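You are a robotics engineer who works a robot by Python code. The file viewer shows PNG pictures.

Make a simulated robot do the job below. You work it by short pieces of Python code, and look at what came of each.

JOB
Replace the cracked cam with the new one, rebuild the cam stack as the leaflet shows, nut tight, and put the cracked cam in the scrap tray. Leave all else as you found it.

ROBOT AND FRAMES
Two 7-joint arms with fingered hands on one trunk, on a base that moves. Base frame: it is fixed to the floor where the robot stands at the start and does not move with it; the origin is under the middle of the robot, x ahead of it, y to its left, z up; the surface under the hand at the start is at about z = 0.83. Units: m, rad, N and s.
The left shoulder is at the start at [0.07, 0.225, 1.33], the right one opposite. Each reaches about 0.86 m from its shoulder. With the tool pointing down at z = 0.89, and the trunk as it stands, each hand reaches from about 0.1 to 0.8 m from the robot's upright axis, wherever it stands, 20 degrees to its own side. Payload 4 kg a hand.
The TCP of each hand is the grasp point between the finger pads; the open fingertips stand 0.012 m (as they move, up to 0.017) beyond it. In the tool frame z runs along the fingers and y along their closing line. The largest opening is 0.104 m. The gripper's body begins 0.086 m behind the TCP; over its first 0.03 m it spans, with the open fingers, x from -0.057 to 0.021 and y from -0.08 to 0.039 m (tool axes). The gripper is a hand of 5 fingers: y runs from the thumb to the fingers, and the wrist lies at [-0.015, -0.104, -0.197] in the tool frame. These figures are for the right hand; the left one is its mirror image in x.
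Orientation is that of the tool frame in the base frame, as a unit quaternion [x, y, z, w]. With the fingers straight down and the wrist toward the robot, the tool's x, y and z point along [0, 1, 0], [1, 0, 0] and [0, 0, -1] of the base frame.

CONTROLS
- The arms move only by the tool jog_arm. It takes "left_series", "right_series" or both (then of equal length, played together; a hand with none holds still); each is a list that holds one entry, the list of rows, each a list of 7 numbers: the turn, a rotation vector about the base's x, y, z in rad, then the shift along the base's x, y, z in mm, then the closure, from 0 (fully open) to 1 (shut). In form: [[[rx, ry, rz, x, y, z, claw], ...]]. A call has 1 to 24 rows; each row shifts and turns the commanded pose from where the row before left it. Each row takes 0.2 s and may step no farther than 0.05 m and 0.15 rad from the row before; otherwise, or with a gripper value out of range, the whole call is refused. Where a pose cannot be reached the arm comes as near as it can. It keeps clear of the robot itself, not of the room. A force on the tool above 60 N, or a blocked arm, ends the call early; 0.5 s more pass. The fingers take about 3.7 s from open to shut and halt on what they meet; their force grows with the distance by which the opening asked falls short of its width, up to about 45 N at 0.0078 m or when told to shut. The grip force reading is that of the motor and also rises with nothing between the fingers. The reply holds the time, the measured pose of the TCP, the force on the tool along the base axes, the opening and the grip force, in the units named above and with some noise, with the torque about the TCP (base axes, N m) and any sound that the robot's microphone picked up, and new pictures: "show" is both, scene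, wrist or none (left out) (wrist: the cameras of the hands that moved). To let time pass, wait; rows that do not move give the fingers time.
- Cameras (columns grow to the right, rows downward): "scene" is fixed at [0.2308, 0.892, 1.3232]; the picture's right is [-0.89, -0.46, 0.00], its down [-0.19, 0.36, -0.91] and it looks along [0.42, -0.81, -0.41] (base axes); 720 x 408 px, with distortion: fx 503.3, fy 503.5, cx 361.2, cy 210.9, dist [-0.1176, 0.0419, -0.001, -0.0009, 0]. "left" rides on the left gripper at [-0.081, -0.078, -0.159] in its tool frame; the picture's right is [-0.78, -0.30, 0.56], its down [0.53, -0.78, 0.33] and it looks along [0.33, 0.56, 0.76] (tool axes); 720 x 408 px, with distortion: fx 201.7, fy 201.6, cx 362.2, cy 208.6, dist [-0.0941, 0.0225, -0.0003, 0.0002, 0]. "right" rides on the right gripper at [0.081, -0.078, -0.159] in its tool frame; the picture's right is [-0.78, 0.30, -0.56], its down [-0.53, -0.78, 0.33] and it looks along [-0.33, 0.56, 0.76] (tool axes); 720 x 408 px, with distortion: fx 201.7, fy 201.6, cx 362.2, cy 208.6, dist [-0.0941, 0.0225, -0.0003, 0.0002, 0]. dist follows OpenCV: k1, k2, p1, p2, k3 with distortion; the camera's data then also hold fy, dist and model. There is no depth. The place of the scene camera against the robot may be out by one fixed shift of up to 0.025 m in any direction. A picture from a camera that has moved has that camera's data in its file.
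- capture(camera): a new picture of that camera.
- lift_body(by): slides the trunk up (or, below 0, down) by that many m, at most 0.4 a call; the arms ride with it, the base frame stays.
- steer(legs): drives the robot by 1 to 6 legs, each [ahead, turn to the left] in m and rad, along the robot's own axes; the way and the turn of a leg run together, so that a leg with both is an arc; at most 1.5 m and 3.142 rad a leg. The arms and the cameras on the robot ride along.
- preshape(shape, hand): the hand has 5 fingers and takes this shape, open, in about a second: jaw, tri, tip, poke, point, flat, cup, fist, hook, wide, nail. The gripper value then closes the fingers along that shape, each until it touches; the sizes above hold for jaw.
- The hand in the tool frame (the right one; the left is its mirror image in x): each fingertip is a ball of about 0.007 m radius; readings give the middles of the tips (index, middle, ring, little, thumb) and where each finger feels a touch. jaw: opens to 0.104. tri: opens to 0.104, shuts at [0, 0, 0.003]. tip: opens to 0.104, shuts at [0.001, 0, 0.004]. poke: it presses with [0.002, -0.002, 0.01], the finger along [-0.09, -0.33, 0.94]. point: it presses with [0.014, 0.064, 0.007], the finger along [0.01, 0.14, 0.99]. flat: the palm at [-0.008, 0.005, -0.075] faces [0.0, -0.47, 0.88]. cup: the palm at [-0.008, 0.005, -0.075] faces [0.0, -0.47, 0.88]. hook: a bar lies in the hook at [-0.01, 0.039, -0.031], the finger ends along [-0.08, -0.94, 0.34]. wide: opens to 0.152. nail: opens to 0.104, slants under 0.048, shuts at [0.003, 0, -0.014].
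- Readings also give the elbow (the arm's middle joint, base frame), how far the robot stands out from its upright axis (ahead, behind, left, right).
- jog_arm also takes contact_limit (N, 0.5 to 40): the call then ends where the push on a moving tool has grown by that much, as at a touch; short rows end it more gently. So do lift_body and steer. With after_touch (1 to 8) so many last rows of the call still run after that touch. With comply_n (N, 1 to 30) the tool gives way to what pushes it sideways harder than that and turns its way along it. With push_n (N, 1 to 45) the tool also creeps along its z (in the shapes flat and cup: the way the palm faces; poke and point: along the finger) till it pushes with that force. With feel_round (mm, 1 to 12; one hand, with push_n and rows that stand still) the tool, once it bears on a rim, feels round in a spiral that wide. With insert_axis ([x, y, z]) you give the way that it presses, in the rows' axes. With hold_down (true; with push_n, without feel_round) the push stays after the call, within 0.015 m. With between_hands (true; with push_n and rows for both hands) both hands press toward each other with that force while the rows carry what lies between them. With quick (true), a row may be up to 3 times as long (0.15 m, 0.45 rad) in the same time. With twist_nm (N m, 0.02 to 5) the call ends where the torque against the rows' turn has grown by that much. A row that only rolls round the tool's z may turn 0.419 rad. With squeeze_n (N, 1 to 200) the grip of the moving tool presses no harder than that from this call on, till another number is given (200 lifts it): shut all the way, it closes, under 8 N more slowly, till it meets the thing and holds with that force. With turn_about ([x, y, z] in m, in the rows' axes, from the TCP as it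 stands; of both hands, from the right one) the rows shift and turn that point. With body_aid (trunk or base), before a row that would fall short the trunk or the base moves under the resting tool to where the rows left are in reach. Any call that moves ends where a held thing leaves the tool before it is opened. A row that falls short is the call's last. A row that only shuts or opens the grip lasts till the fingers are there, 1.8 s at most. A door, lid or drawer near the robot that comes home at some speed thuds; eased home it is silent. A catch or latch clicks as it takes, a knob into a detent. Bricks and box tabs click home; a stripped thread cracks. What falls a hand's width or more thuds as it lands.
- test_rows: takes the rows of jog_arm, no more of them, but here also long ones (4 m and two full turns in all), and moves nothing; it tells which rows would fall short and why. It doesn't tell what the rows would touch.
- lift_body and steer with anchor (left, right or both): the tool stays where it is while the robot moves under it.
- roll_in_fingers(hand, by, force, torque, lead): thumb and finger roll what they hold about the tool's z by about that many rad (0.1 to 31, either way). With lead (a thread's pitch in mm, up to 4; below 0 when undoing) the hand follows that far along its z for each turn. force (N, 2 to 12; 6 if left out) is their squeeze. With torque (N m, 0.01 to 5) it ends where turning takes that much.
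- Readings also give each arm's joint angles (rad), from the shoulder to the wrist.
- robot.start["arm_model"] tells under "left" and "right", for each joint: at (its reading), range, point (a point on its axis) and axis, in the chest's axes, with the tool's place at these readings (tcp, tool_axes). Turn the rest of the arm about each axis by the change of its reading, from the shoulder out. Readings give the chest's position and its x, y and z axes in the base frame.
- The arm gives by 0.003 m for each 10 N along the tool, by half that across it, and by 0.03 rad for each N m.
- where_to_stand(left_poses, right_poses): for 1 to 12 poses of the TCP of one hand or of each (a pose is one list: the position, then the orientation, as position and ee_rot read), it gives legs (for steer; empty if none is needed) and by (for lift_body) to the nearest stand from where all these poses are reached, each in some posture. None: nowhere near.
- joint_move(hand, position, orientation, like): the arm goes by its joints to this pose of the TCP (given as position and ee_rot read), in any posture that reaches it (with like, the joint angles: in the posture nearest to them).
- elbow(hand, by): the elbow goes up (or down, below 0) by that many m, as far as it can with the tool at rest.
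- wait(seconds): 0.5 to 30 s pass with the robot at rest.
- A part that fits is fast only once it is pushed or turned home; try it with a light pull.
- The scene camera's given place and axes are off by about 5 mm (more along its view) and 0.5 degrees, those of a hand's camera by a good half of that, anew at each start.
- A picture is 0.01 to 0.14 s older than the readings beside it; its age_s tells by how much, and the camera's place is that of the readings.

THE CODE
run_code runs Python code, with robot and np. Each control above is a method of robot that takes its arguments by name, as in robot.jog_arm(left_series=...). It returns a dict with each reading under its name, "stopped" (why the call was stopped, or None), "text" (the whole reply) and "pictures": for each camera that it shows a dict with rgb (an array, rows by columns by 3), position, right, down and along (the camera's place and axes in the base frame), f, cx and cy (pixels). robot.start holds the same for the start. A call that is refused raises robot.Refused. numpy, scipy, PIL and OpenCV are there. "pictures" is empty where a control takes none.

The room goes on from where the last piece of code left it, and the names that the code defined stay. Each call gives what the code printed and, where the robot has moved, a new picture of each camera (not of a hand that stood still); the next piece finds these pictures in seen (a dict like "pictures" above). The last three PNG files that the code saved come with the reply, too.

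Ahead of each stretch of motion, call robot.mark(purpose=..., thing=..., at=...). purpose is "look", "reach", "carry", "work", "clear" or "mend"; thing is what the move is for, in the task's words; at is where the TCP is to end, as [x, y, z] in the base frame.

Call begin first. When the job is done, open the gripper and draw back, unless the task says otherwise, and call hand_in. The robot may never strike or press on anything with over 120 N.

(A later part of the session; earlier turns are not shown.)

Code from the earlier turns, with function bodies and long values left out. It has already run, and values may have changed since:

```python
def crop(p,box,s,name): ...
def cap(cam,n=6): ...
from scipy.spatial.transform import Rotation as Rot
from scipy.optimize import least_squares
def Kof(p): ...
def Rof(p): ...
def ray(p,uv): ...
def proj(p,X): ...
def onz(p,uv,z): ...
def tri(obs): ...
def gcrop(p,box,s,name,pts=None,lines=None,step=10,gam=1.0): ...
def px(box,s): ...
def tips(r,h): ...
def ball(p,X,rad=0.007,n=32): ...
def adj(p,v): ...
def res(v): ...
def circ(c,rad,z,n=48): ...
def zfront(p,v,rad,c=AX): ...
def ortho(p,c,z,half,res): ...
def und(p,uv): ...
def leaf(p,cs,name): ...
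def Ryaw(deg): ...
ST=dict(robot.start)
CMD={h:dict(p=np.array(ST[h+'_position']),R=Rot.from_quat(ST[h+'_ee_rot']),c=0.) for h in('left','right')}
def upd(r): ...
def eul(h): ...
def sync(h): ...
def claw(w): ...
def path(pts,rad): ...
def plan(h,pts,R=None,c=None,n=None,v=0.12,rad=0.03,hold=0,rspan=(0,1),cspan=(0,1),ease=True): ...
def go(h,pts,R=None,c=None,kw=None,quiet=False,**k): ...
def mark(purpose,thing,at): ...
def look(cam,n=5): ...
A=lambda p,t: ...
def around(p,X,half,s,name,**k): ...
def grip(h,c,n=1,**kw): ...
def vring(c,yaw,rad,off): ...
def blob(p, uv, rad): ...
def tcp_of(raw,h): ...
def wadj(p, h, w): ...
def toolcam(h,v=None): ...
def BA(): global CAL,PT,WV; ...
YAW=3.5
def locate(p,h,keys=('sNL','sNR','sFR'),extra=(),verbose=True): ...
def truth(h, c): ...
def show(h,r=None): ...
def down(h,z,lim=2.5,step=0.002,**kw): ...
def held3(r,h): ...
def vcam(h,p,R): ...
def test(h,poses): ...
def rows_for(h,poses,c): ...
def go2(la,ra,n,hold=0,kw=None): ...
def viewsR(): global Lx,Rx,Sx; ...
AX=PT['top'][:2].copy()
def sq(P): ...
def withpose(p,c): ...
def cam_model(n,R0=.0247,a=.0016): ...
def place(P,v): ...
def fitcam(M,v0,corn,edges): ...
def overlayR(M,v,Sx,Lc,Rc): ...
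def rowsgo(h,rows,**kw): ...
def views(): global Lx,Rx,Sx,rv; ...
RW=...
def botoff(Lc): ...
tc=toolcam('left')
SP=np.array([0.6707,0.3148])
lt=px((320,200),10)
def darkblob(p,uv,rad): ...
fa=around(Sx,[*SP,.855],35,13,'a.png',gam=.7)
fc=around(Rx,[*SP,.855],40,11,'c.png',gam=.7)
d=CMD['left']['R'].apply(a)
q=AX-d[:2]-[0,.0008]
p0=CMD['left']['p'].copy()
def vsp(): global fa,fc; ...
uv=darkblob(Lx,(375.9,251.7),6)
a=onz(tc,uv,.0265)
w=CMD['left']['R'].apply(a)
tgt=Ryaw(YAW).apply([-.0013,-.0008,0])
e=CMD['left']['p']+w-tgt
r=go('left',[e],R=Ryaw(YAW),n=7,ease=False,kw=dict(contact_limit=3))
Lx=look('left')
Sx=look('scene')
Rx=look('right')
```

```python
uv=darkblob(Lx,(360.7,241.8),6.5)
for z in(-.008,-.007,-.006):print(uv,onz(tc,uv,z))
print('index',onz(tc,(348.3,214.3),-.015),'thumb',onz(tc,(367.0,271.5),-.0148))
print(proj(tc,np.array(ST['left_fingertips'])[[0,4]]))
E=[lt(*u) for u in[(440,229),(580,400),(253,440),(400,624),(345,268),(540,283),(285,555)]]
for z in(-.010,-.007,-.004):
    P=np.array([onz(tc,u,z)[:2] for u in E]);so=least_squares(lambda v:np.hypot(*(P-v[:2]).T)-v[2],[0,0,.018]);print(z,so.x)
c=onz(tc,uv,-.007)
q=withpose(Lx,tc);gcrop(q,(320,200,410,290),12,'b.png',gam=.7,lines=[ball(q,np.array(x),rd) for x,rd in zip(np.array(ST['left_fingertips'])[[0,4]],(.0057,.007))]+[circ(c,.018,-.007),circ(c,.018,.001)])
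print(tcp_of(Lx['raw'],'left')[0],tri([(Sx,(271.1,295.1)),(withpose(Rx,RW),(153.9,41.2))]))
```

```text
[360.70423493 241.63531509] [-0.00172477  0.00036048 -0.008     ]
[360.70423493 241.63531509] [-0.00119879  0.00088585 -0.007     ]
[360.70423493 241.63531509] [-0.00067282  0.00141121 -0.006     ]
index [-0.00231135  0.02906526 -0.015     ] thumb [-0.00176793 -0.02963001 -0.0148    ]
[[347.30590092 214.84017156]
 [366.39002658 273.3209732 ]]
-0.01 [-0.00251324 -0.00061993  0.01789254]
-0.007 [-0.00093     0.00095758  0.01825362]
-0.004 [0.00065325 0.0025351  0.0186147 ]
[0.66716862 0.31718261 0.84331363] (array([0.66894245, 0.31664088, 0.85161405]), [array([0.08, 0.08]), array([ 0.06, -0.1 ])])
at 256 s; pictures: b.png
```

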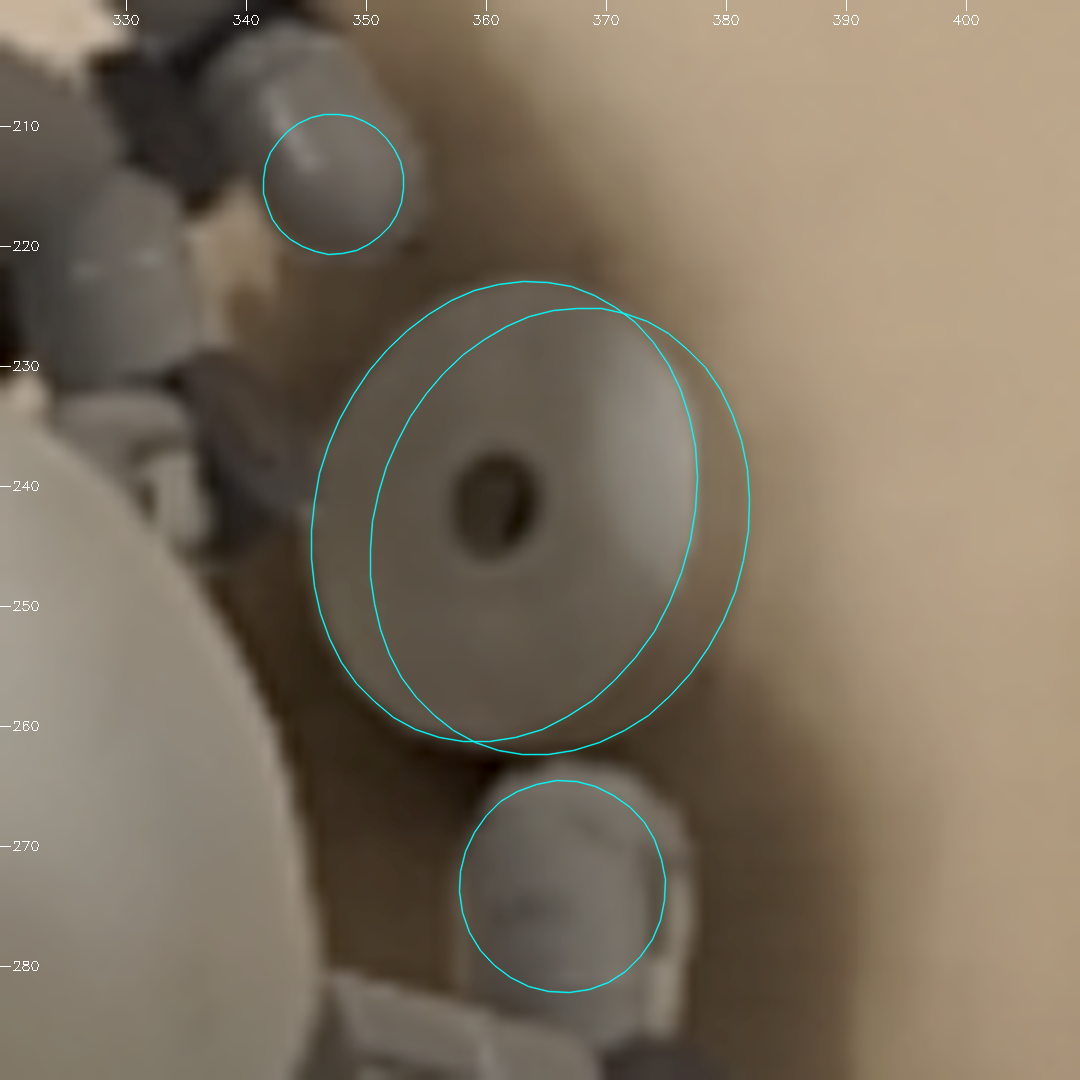

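```python
r=rowsgo('left',[[.4,.1,-2],[.3,.1,-2]]+[[0,0,-1.5]]*6,contact_limit=3);print(r['left_fingertips'])
Lx=look('left');Sx=look('scene');Rx=look('right');vsp()
zt=r['left_position'][2]-.8508;uv=darkblob(Lx,proj(tc,[-.0015,0,zt])[0],7);print(uv,zt,onz(tc,uv,zt))
```

```text
t 257.9 left p [0.67, 0.3191, 0.8363] ypr [ 3.4   0.08 -0.08] F [0.3, -0.1, 0.4] mF None T [0.01, 0.0, -0.03] w 0.0459 g 0.2 stop stopped in row 7 (left hand): the force on the tool changed by as much as was asked; the commanded pose now lies on the row's line, as far along as the tool got
   touch [None, None, None, None, [0.0018, -0.0264, -0.0061]] {}
[[-0.0008, 0.0296, -0.0145], [0.0087, -0.0041, -0.0472], [0.0253, -0.0072, -0.0562], [0.0369, -0.0079, -0.062], [-0.0008, -0.0308, -0.015]]
[355.48996142 242.08878885] -0.014499999999999957 [-6.64825428e-06 -6.67789417e-04 -1.45000000e-02]
at 258 s; pictures: scene, left, b.png, a.png, c.png
```

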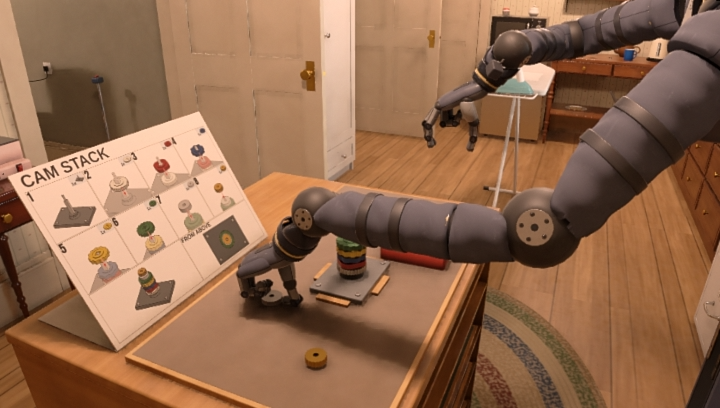

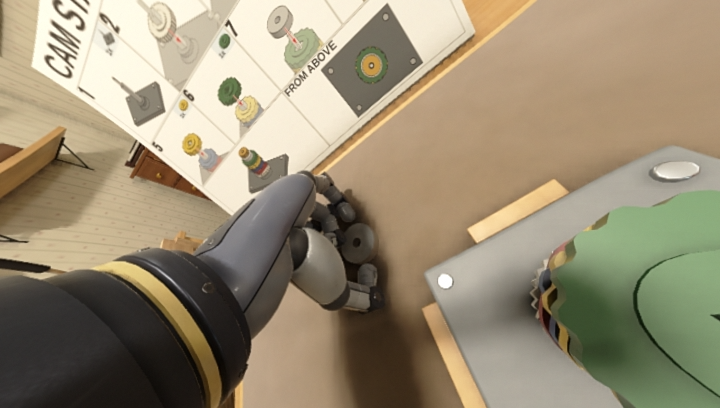

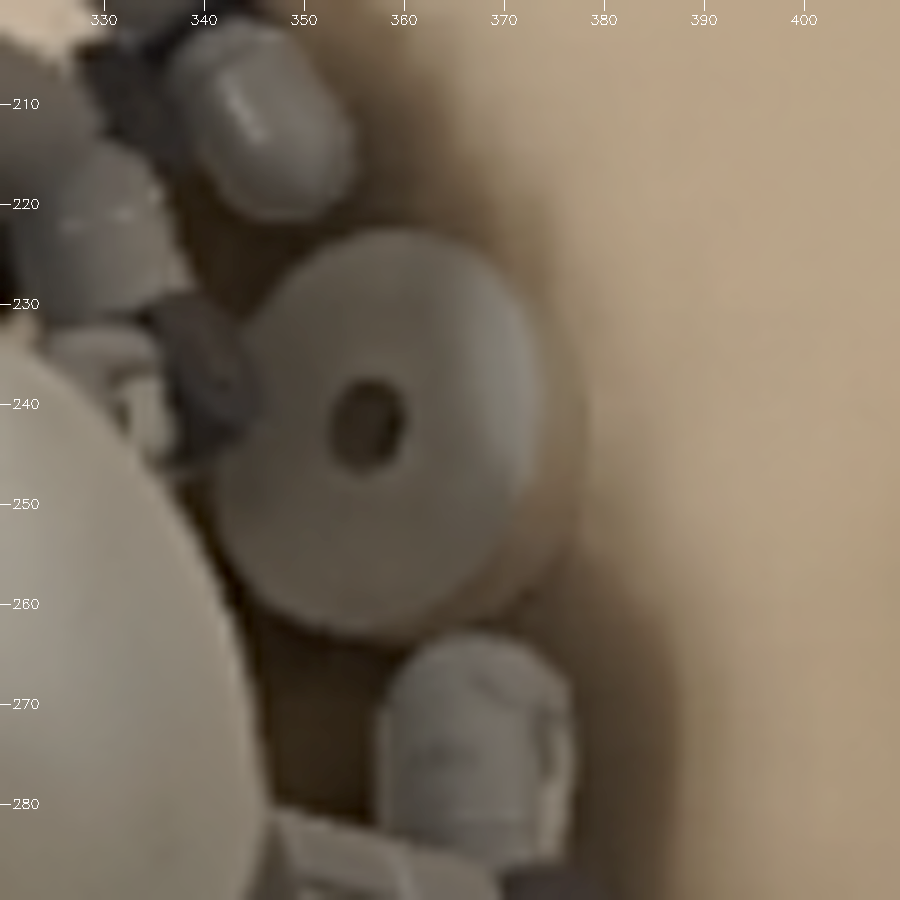

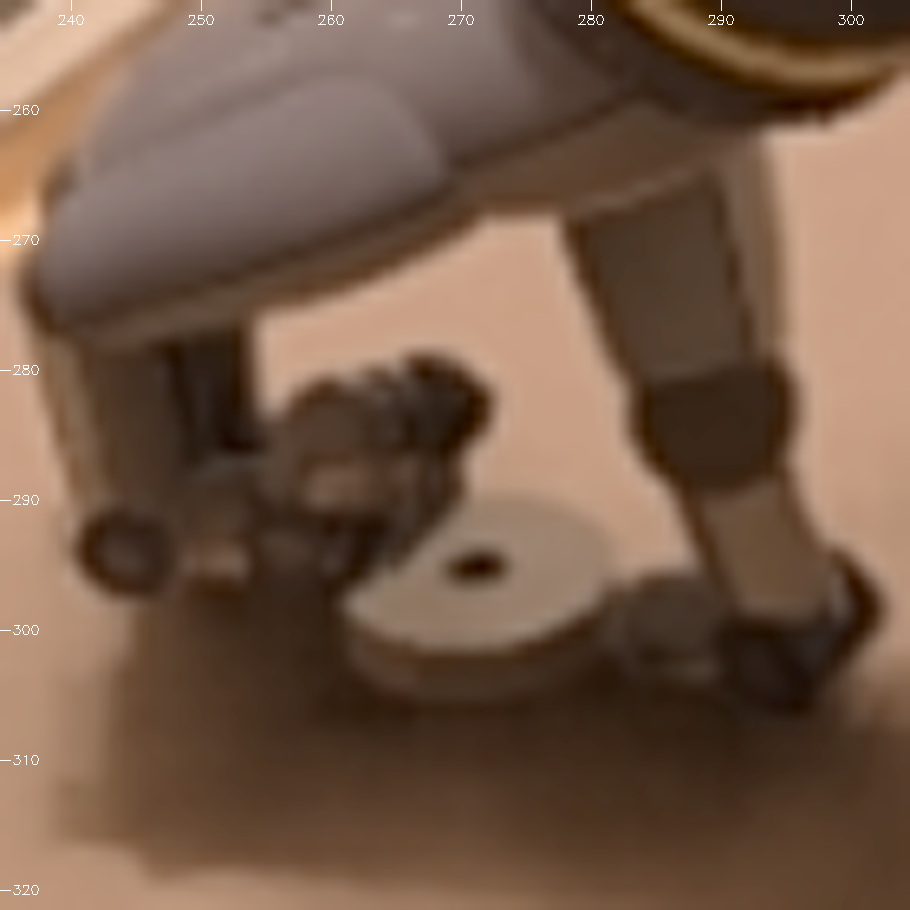

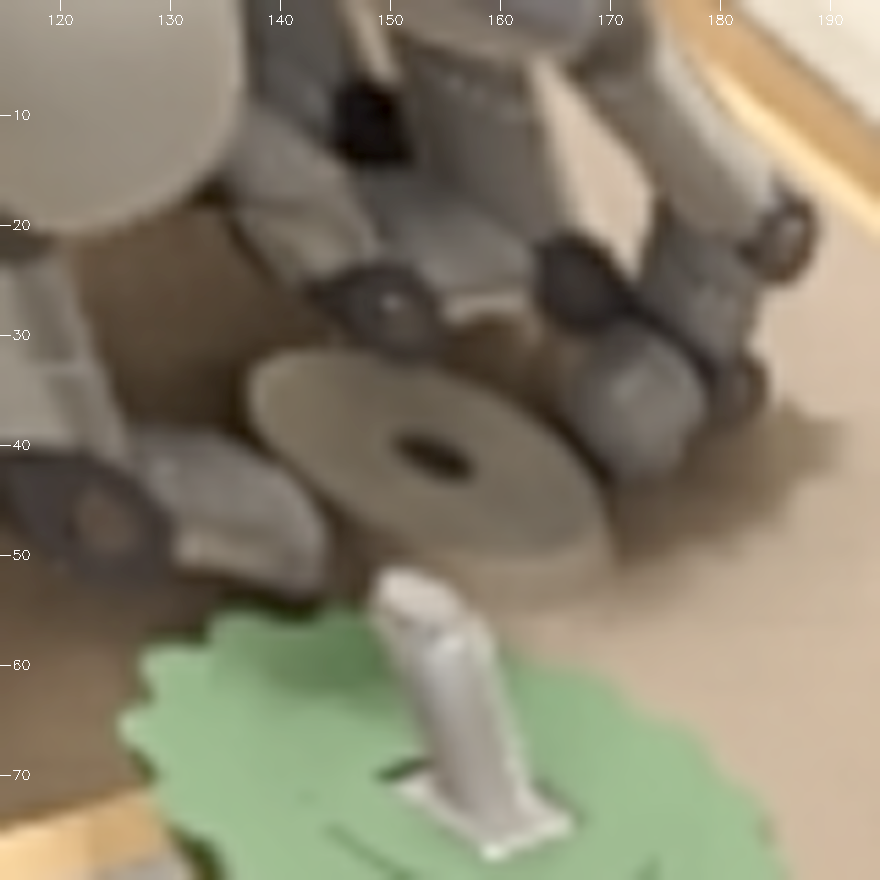

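```python
Sx=look('scene');Lx=look('left');Rx=look('right');vsp()
print(SP)
```

```text
[0.6707 0.3148]
at 258 s; pictures: b.png, a.png, c.png
```

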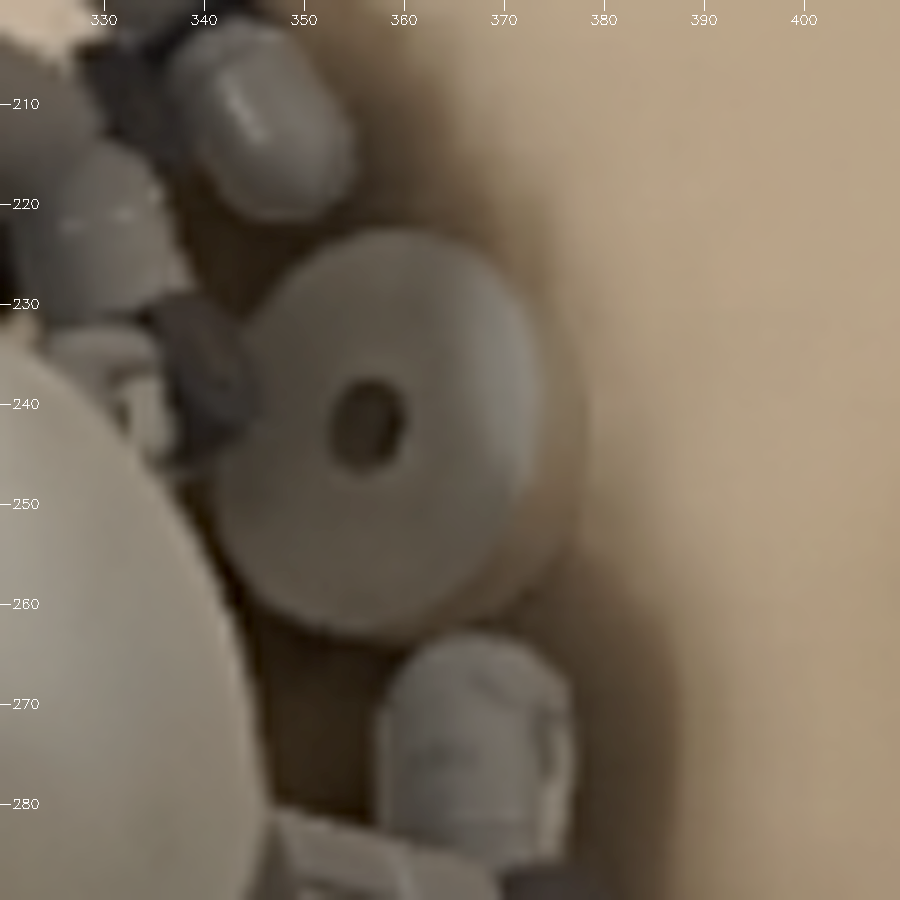

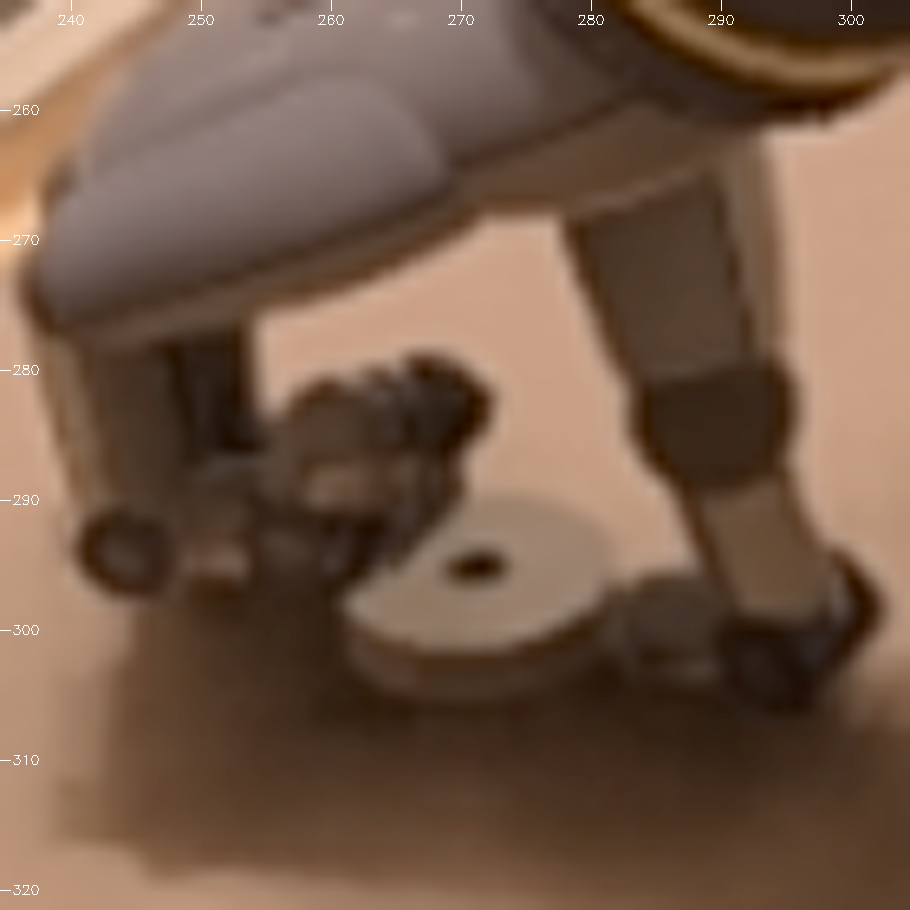

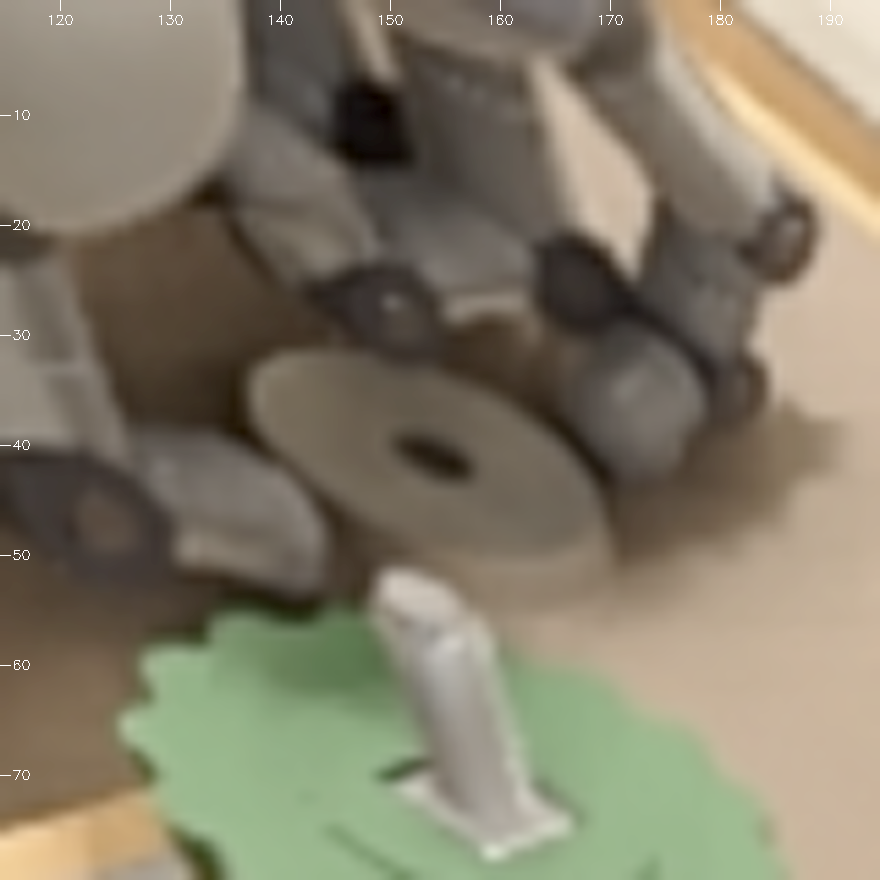

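```python
mark('mend','spacer',[0.670,0.320,0.836])
c0=CMD['left']['c']
r=upd(robot.jog_arm(left_series=[[[0,0,0,0,1.0,0,c0]]+[[0,0,0,0,0,0,1.0]]*3],squeeze_n=5,push_n=3));CMD['left']['c']=1.0
show('left',r);print(r['left_fingertips']);print(r['text'][-400:])
Sx=look('scene');Lx=look('left');Rx=look('right');vsp()
```

```text
t 259.9 left p [0.6699, 0.3201, 0.8344] ypr [ 3.4  -0.16  0.  ] F [0.3, 0.5, 3.0] mF [0.29, -0.11, 2.97] T [-0.06, -0.03, -0.02] w 0.0297 g 5.1 stop None
   touch [[-0.0043, 0.0168, -0.0114], None, None, None, [0.0013, -0.0177, -0.0109]] {}
[[-0.0021, 0.021, -0.0144], [0.0088, -0.004, -0.0552], [0.0243, -0.0061, -0.0631], [0.0361, -0.0076, -0.0683], [-0.0022, -0.0227, -0.0147]]
, 0.714, -1.461, 2.086, 0.613, -1.393, 1.314]
right_elbow: [0.313, -0.4294, 1.2286]
left joints allow a turn about the tool's z of: [0.698, -1.222]
trunk travel left (down, up): [-0.824, 0.116]
robot x, y, heading: [0.0022, -0.0066, 0.0]
stands out: [0.734, 0.27, 0.393, 0.493]
chest position: [-0.001, 0.0, 1.3291]
chest axes: [[1.0, 0.0001, 0.0002], [-0.0001, 1.0, 0.0001], [-0.0002, -0.0001, 1.0]]
at 260 s; pictures: scene, left, b.png, a.png, c.png
```

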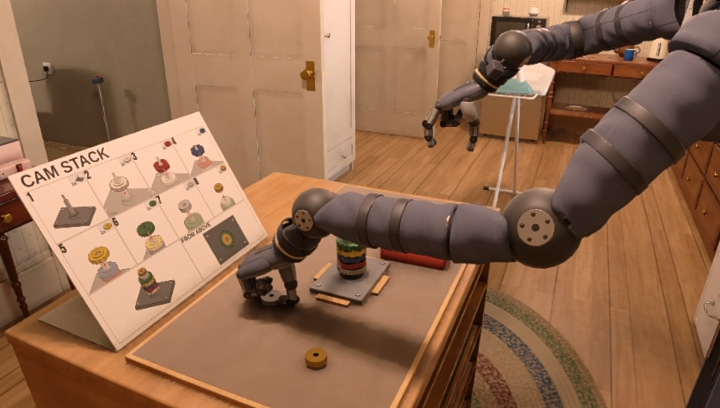

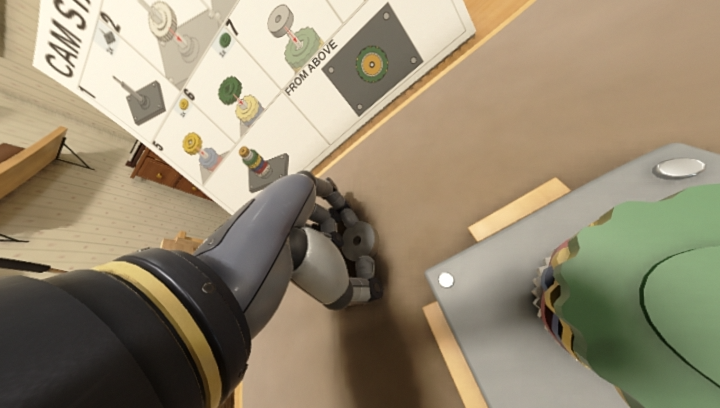

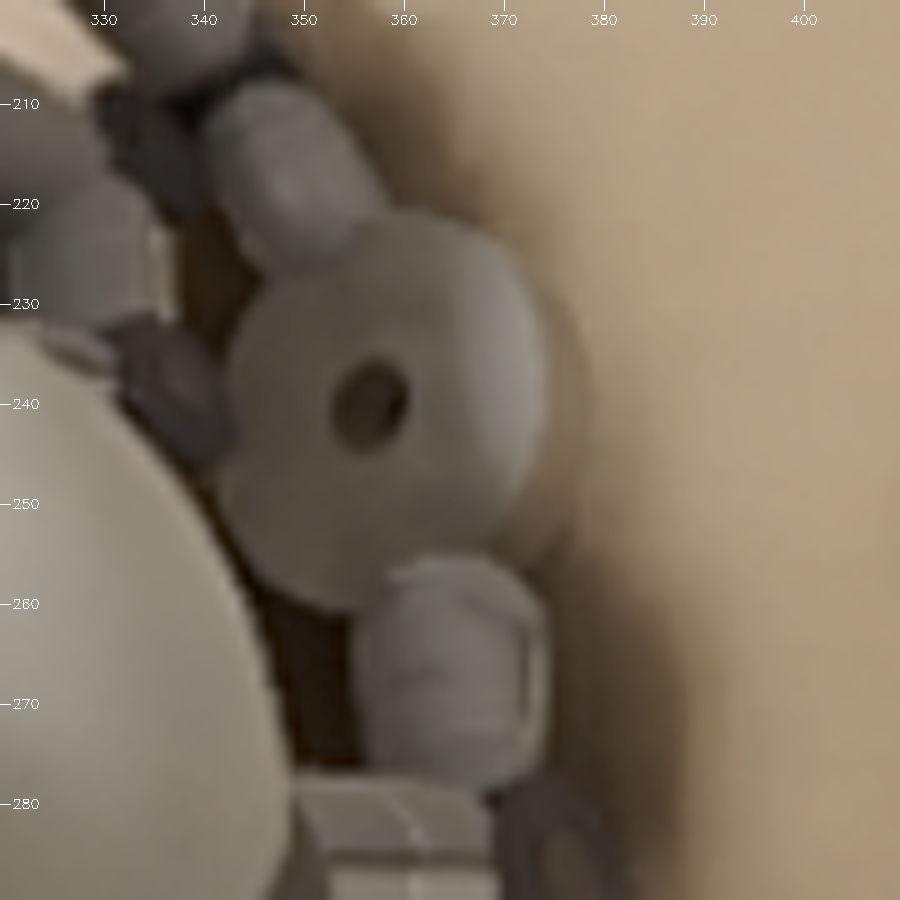

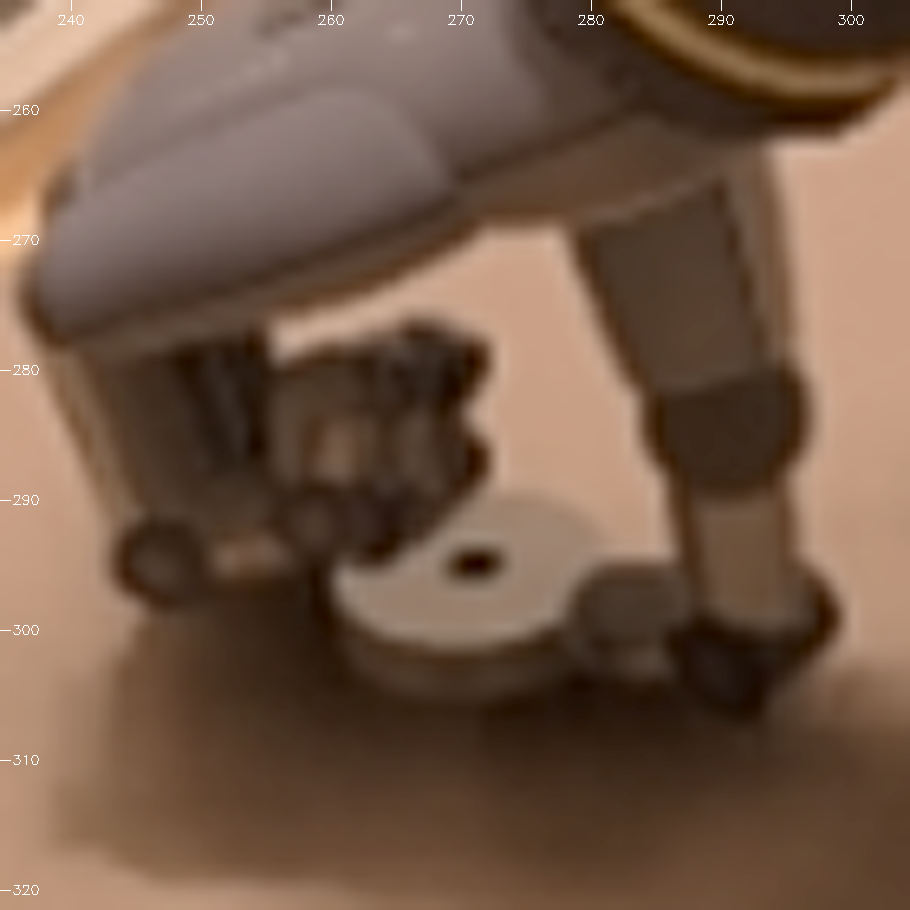

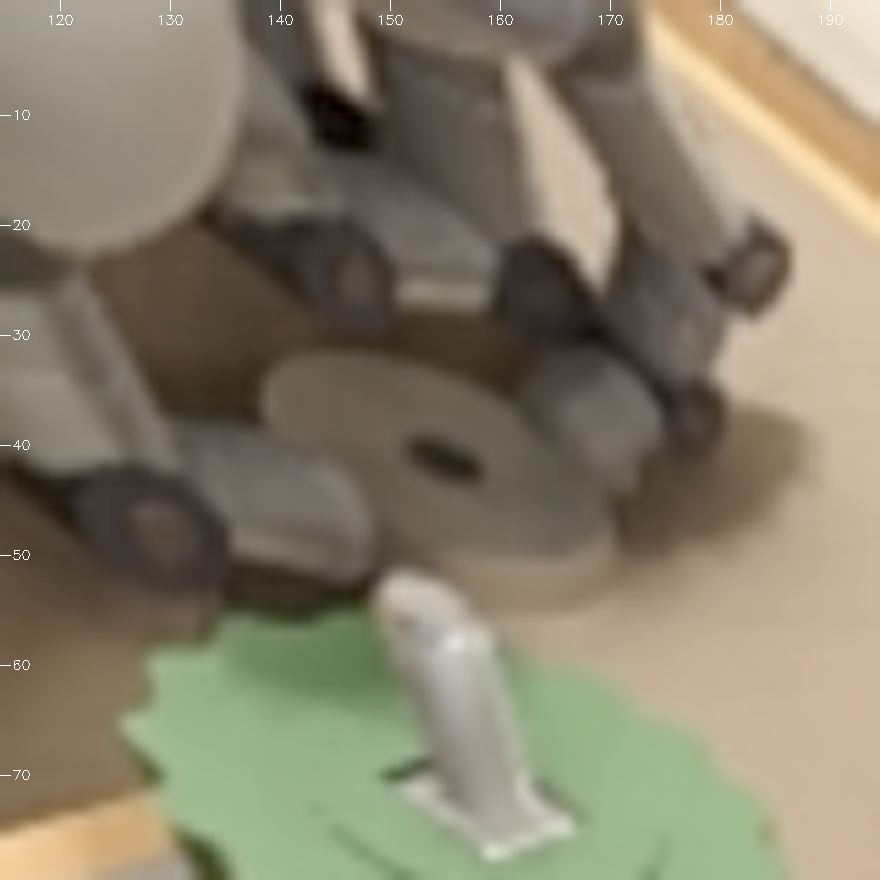

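```python
sync('left');CMD['left']['R']=Ryaw(YAW)
mark('carry','spacer',[AX[0],AX[1],0.962])
r=upd(robot.jog_arm(left_series=[[[0,0,0,0,0,d,1.0] for d in (2,4,6,6,4,2,0,0,0)]]));CMD['left']['p']=CMD['left']['p']+[0,0,.024]
show('left',r);print(r['left_fingertips'])
Sx=look('scene');Lx=look('left');Rx=look('right');vsp()
```

```text
t 261.7 left p [0.6694, 0.3204, 0.8565] ypr [ 3.4  0.  -0. ] F [-0.4, -0.2, -0.7] mF [-0.12, 0.2, -0.6] T [0.03, -0.02, 0.01] w 0.029 g 4.9 stop None
   touch [[-0.0028, 0.0175, -0.0137], None, None, None, [0.0001, -0.0172, -0.0115]] {}
[[-0.0021, 0.021, -0.0144], [0.0097, -0.003, -0.0571], [0.0239, -0.005, -0.0645], [0.0368, -0.0064, -0.0694], [-0.0022, -0.0227, -0.0147]]
at 262 s; pictures: scene, left, b.png, a.png, c.png
```

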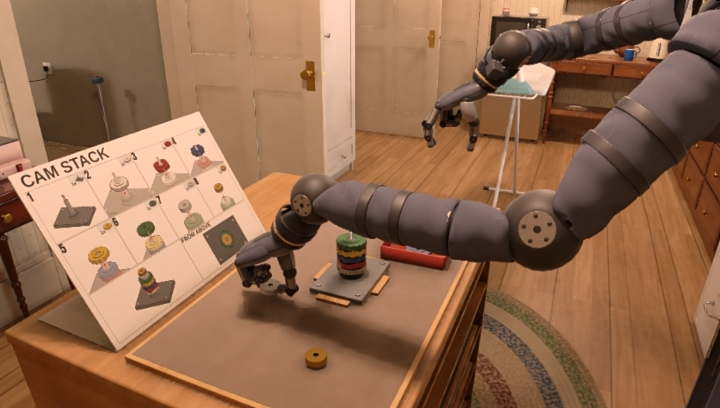

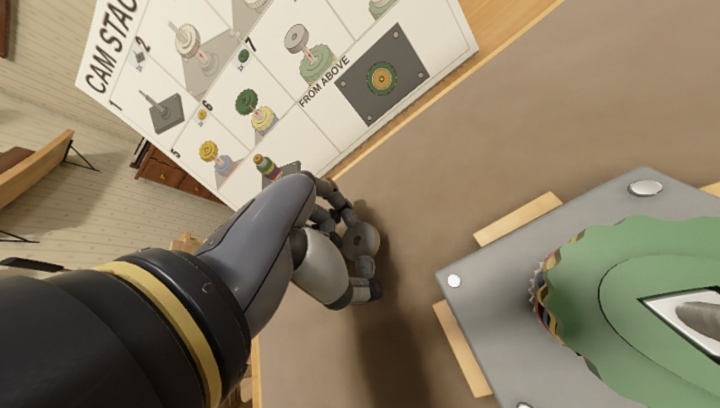

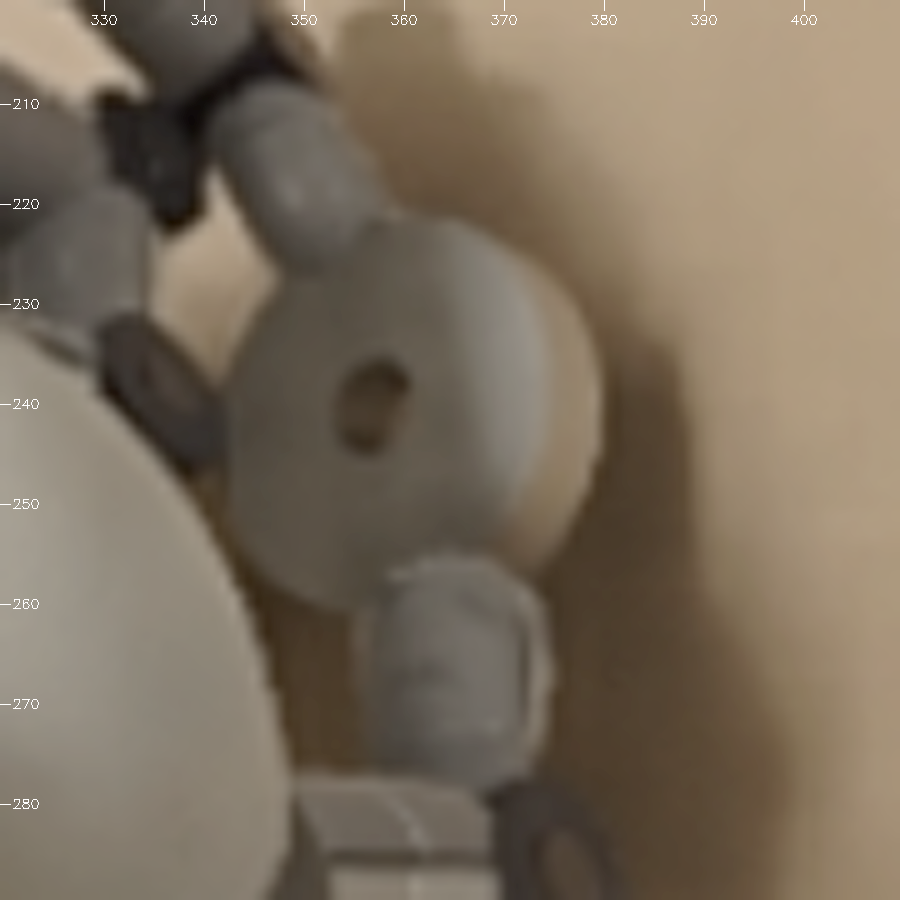

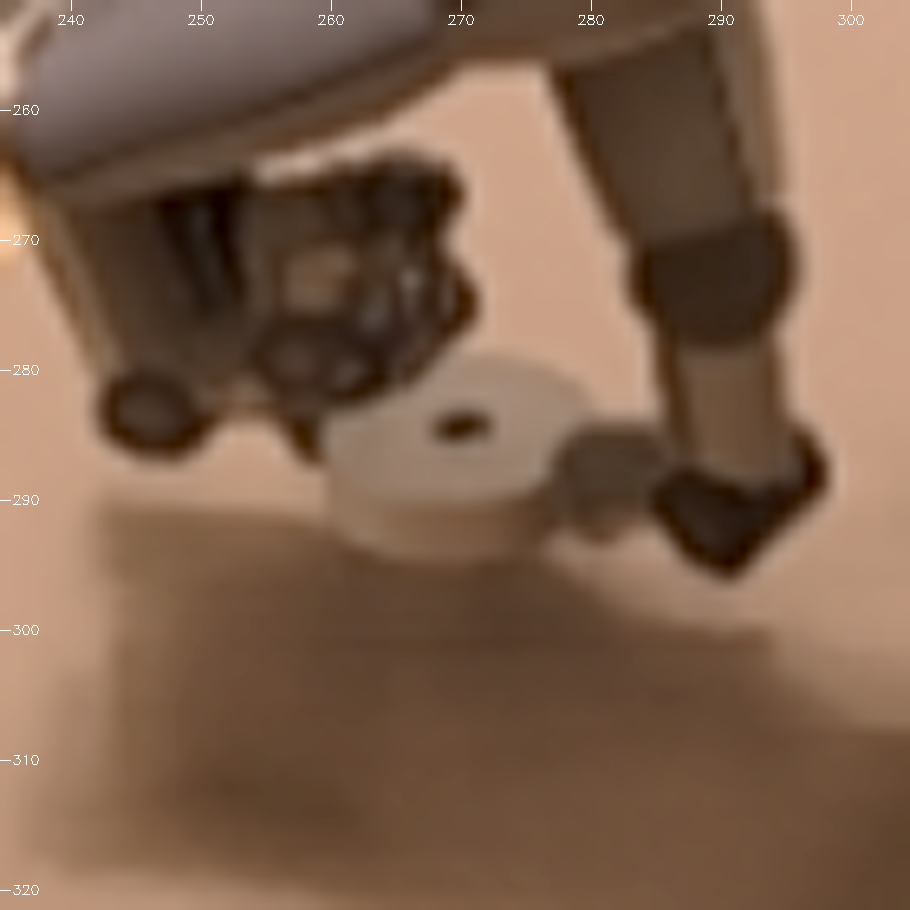

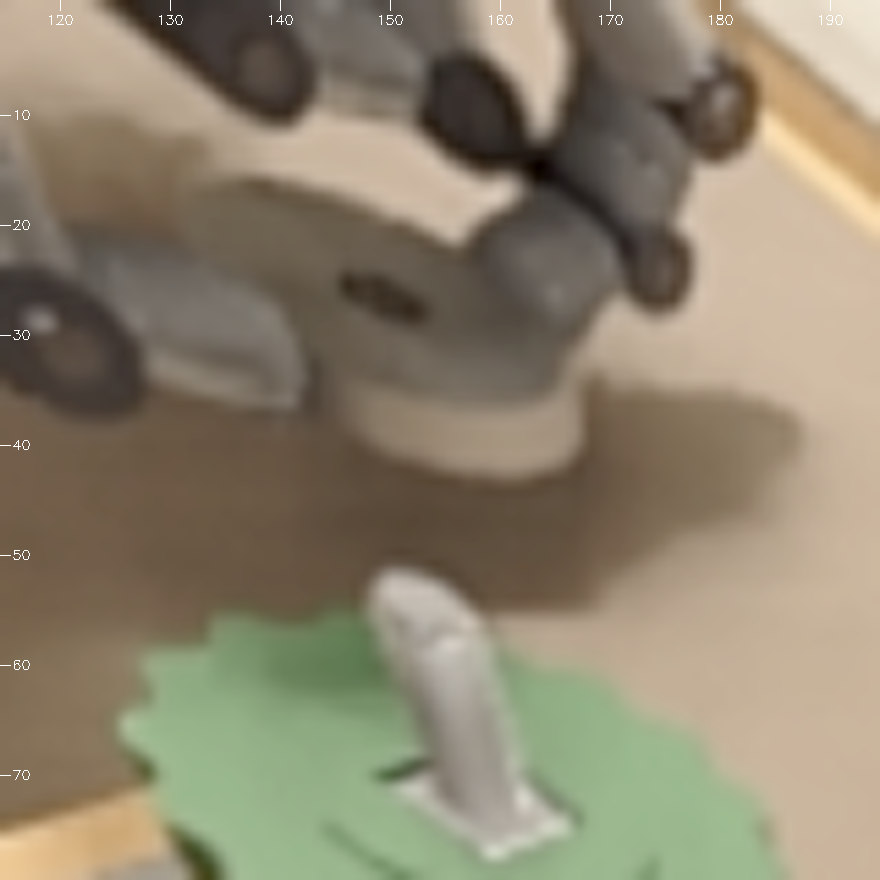

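```python
print(tc.keys())
lt=dict(tc);lt['rgb']=Lx['rgb']
# rim points read from the crop (x0=320,y0=200,s=10)
f=px((320,200),10)
top=np.array([f(*q) for q in [(430,216),(480,235),(520,280),(545,345),(550,400),(540,460),(510,520),(330,607),(280,585),(245,545),(230,400),(245,345),(270,300)]])
bot=np.array([f(*q) for q in [(560,290),(590,340),(603,410),(595,470),(565,535)]])
hole=darkblob(Lx,(356.7,239.8),6.5);print(hole)
def disc(c,tx,ty,rad,dz,n=360):
    Rr=Rot.from_rotvec([tx,ty,0]).as_matrix();t=np.linspace(0,2*np.pi,n+1)
    return c+np.c_[rad*np.cos(t),rad*np.sin(t),np.full(n+1,dz)]@Rr.T
def dmin(P,Q): return np.min(np.linalg.norm(P[:,None]-Q[None],axis=2),1)
def res(w):
    c=w[:3];return np.r_[dmin(top,proj(lt,disc(c,w[3],w[4],.018,0,2000))),dmin(bot,proj(lt,disc(c,w[3],w[4],.018,.008,2000))),3*(proj(lt,c)[0]-hole)]
so=least_squares(res,[0,0,-.015,0,0],x_scale=[.001,.001,.001,.03,.03],diff_step=None,jac='3-point');print(np.round(so.x[:3]*1e3,2),np.degrees(so.x[3:]),so.cost)
w=so.x
gcrop(lt,(320,200,410,290),10,'b.png',gam=.7,lines=[disc(w[:3],w[3],w[4],.018,0,60),disc(w[:3],w[3],w[4],.018,.008,60),disc(w[:3],w[3],w[4],.004,0,60)]);
```

```text
dict_keys(['position', 'right', 'down', 'along', 'f', 'cx', 'cy', 'fy', 'dist', 'model', 'age_s', 'rgb', 'clock'])
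[356.4143998  240.15423412]
[ -3.65  -1.58 -17.56] [ 1.19066626 -1.95745592] 3.0179512641016992
at 262 s; pictures: b.png
```

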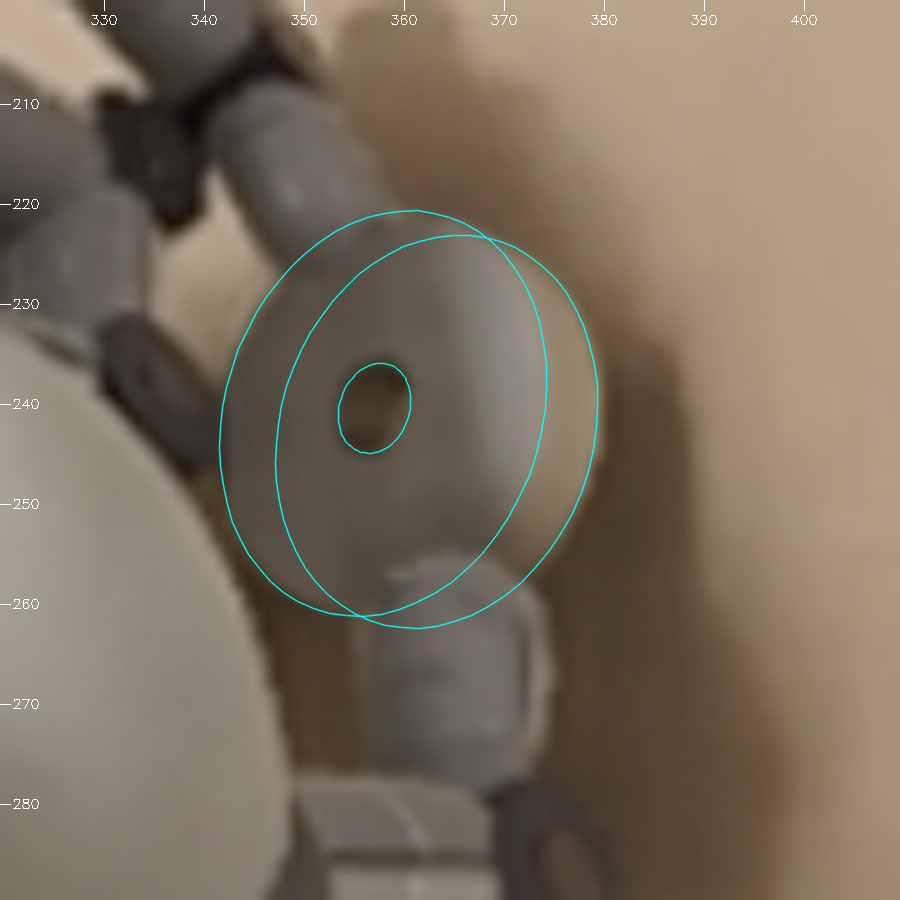

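```python
p=CMD['left']['p'];tg=[AX[0]+.0004,AX[1]+.0017,0.953]
mark('carry','spacer',tg)
r=go('left',[[p[0]-.005,p[1]-.005,0.968],[tg[0]+.004,tg[1]+.005,0.968],tg],n=20,rad=.04,hold=2)
print(r['left_fingertips'])
views();Lc=locate(Lx,'left')
```

```text
t 266.2 left p [0.5786, 0.2001, 0.9523] ypr [ 3.4  0.  -0. ] F [-0.4, 0.2, -1.1] mF [-0.04, 0.11, -0.62] T [-0.03, 0.01, 0.0] w 0.029 g 5.0 stop None
   touch [[-0.0021, 0.0164, -0.0139], None, None, None, [-0.0008, -0.0166, -0.0107]] {}
[[-0.0021, 0.021, -0.0144], [0.0097, -0.003, -0.0571], [0.0239, -0.005, -0.0645], [0.0368, -0.0064, -0.0694], [-0.0022, -0.0227, -0.0147]]
seen TCP [0.5785 0.1989 0.9512] off axis mm [1.1 1. ] ypr [ 3.53 -0.08 -0.09] w [-0.4  0.2 -1.8 -1.6 -1.2  1.7] cost 2.8
at 266 s; pictures: scene, left, a.png, b.png, c.png
```

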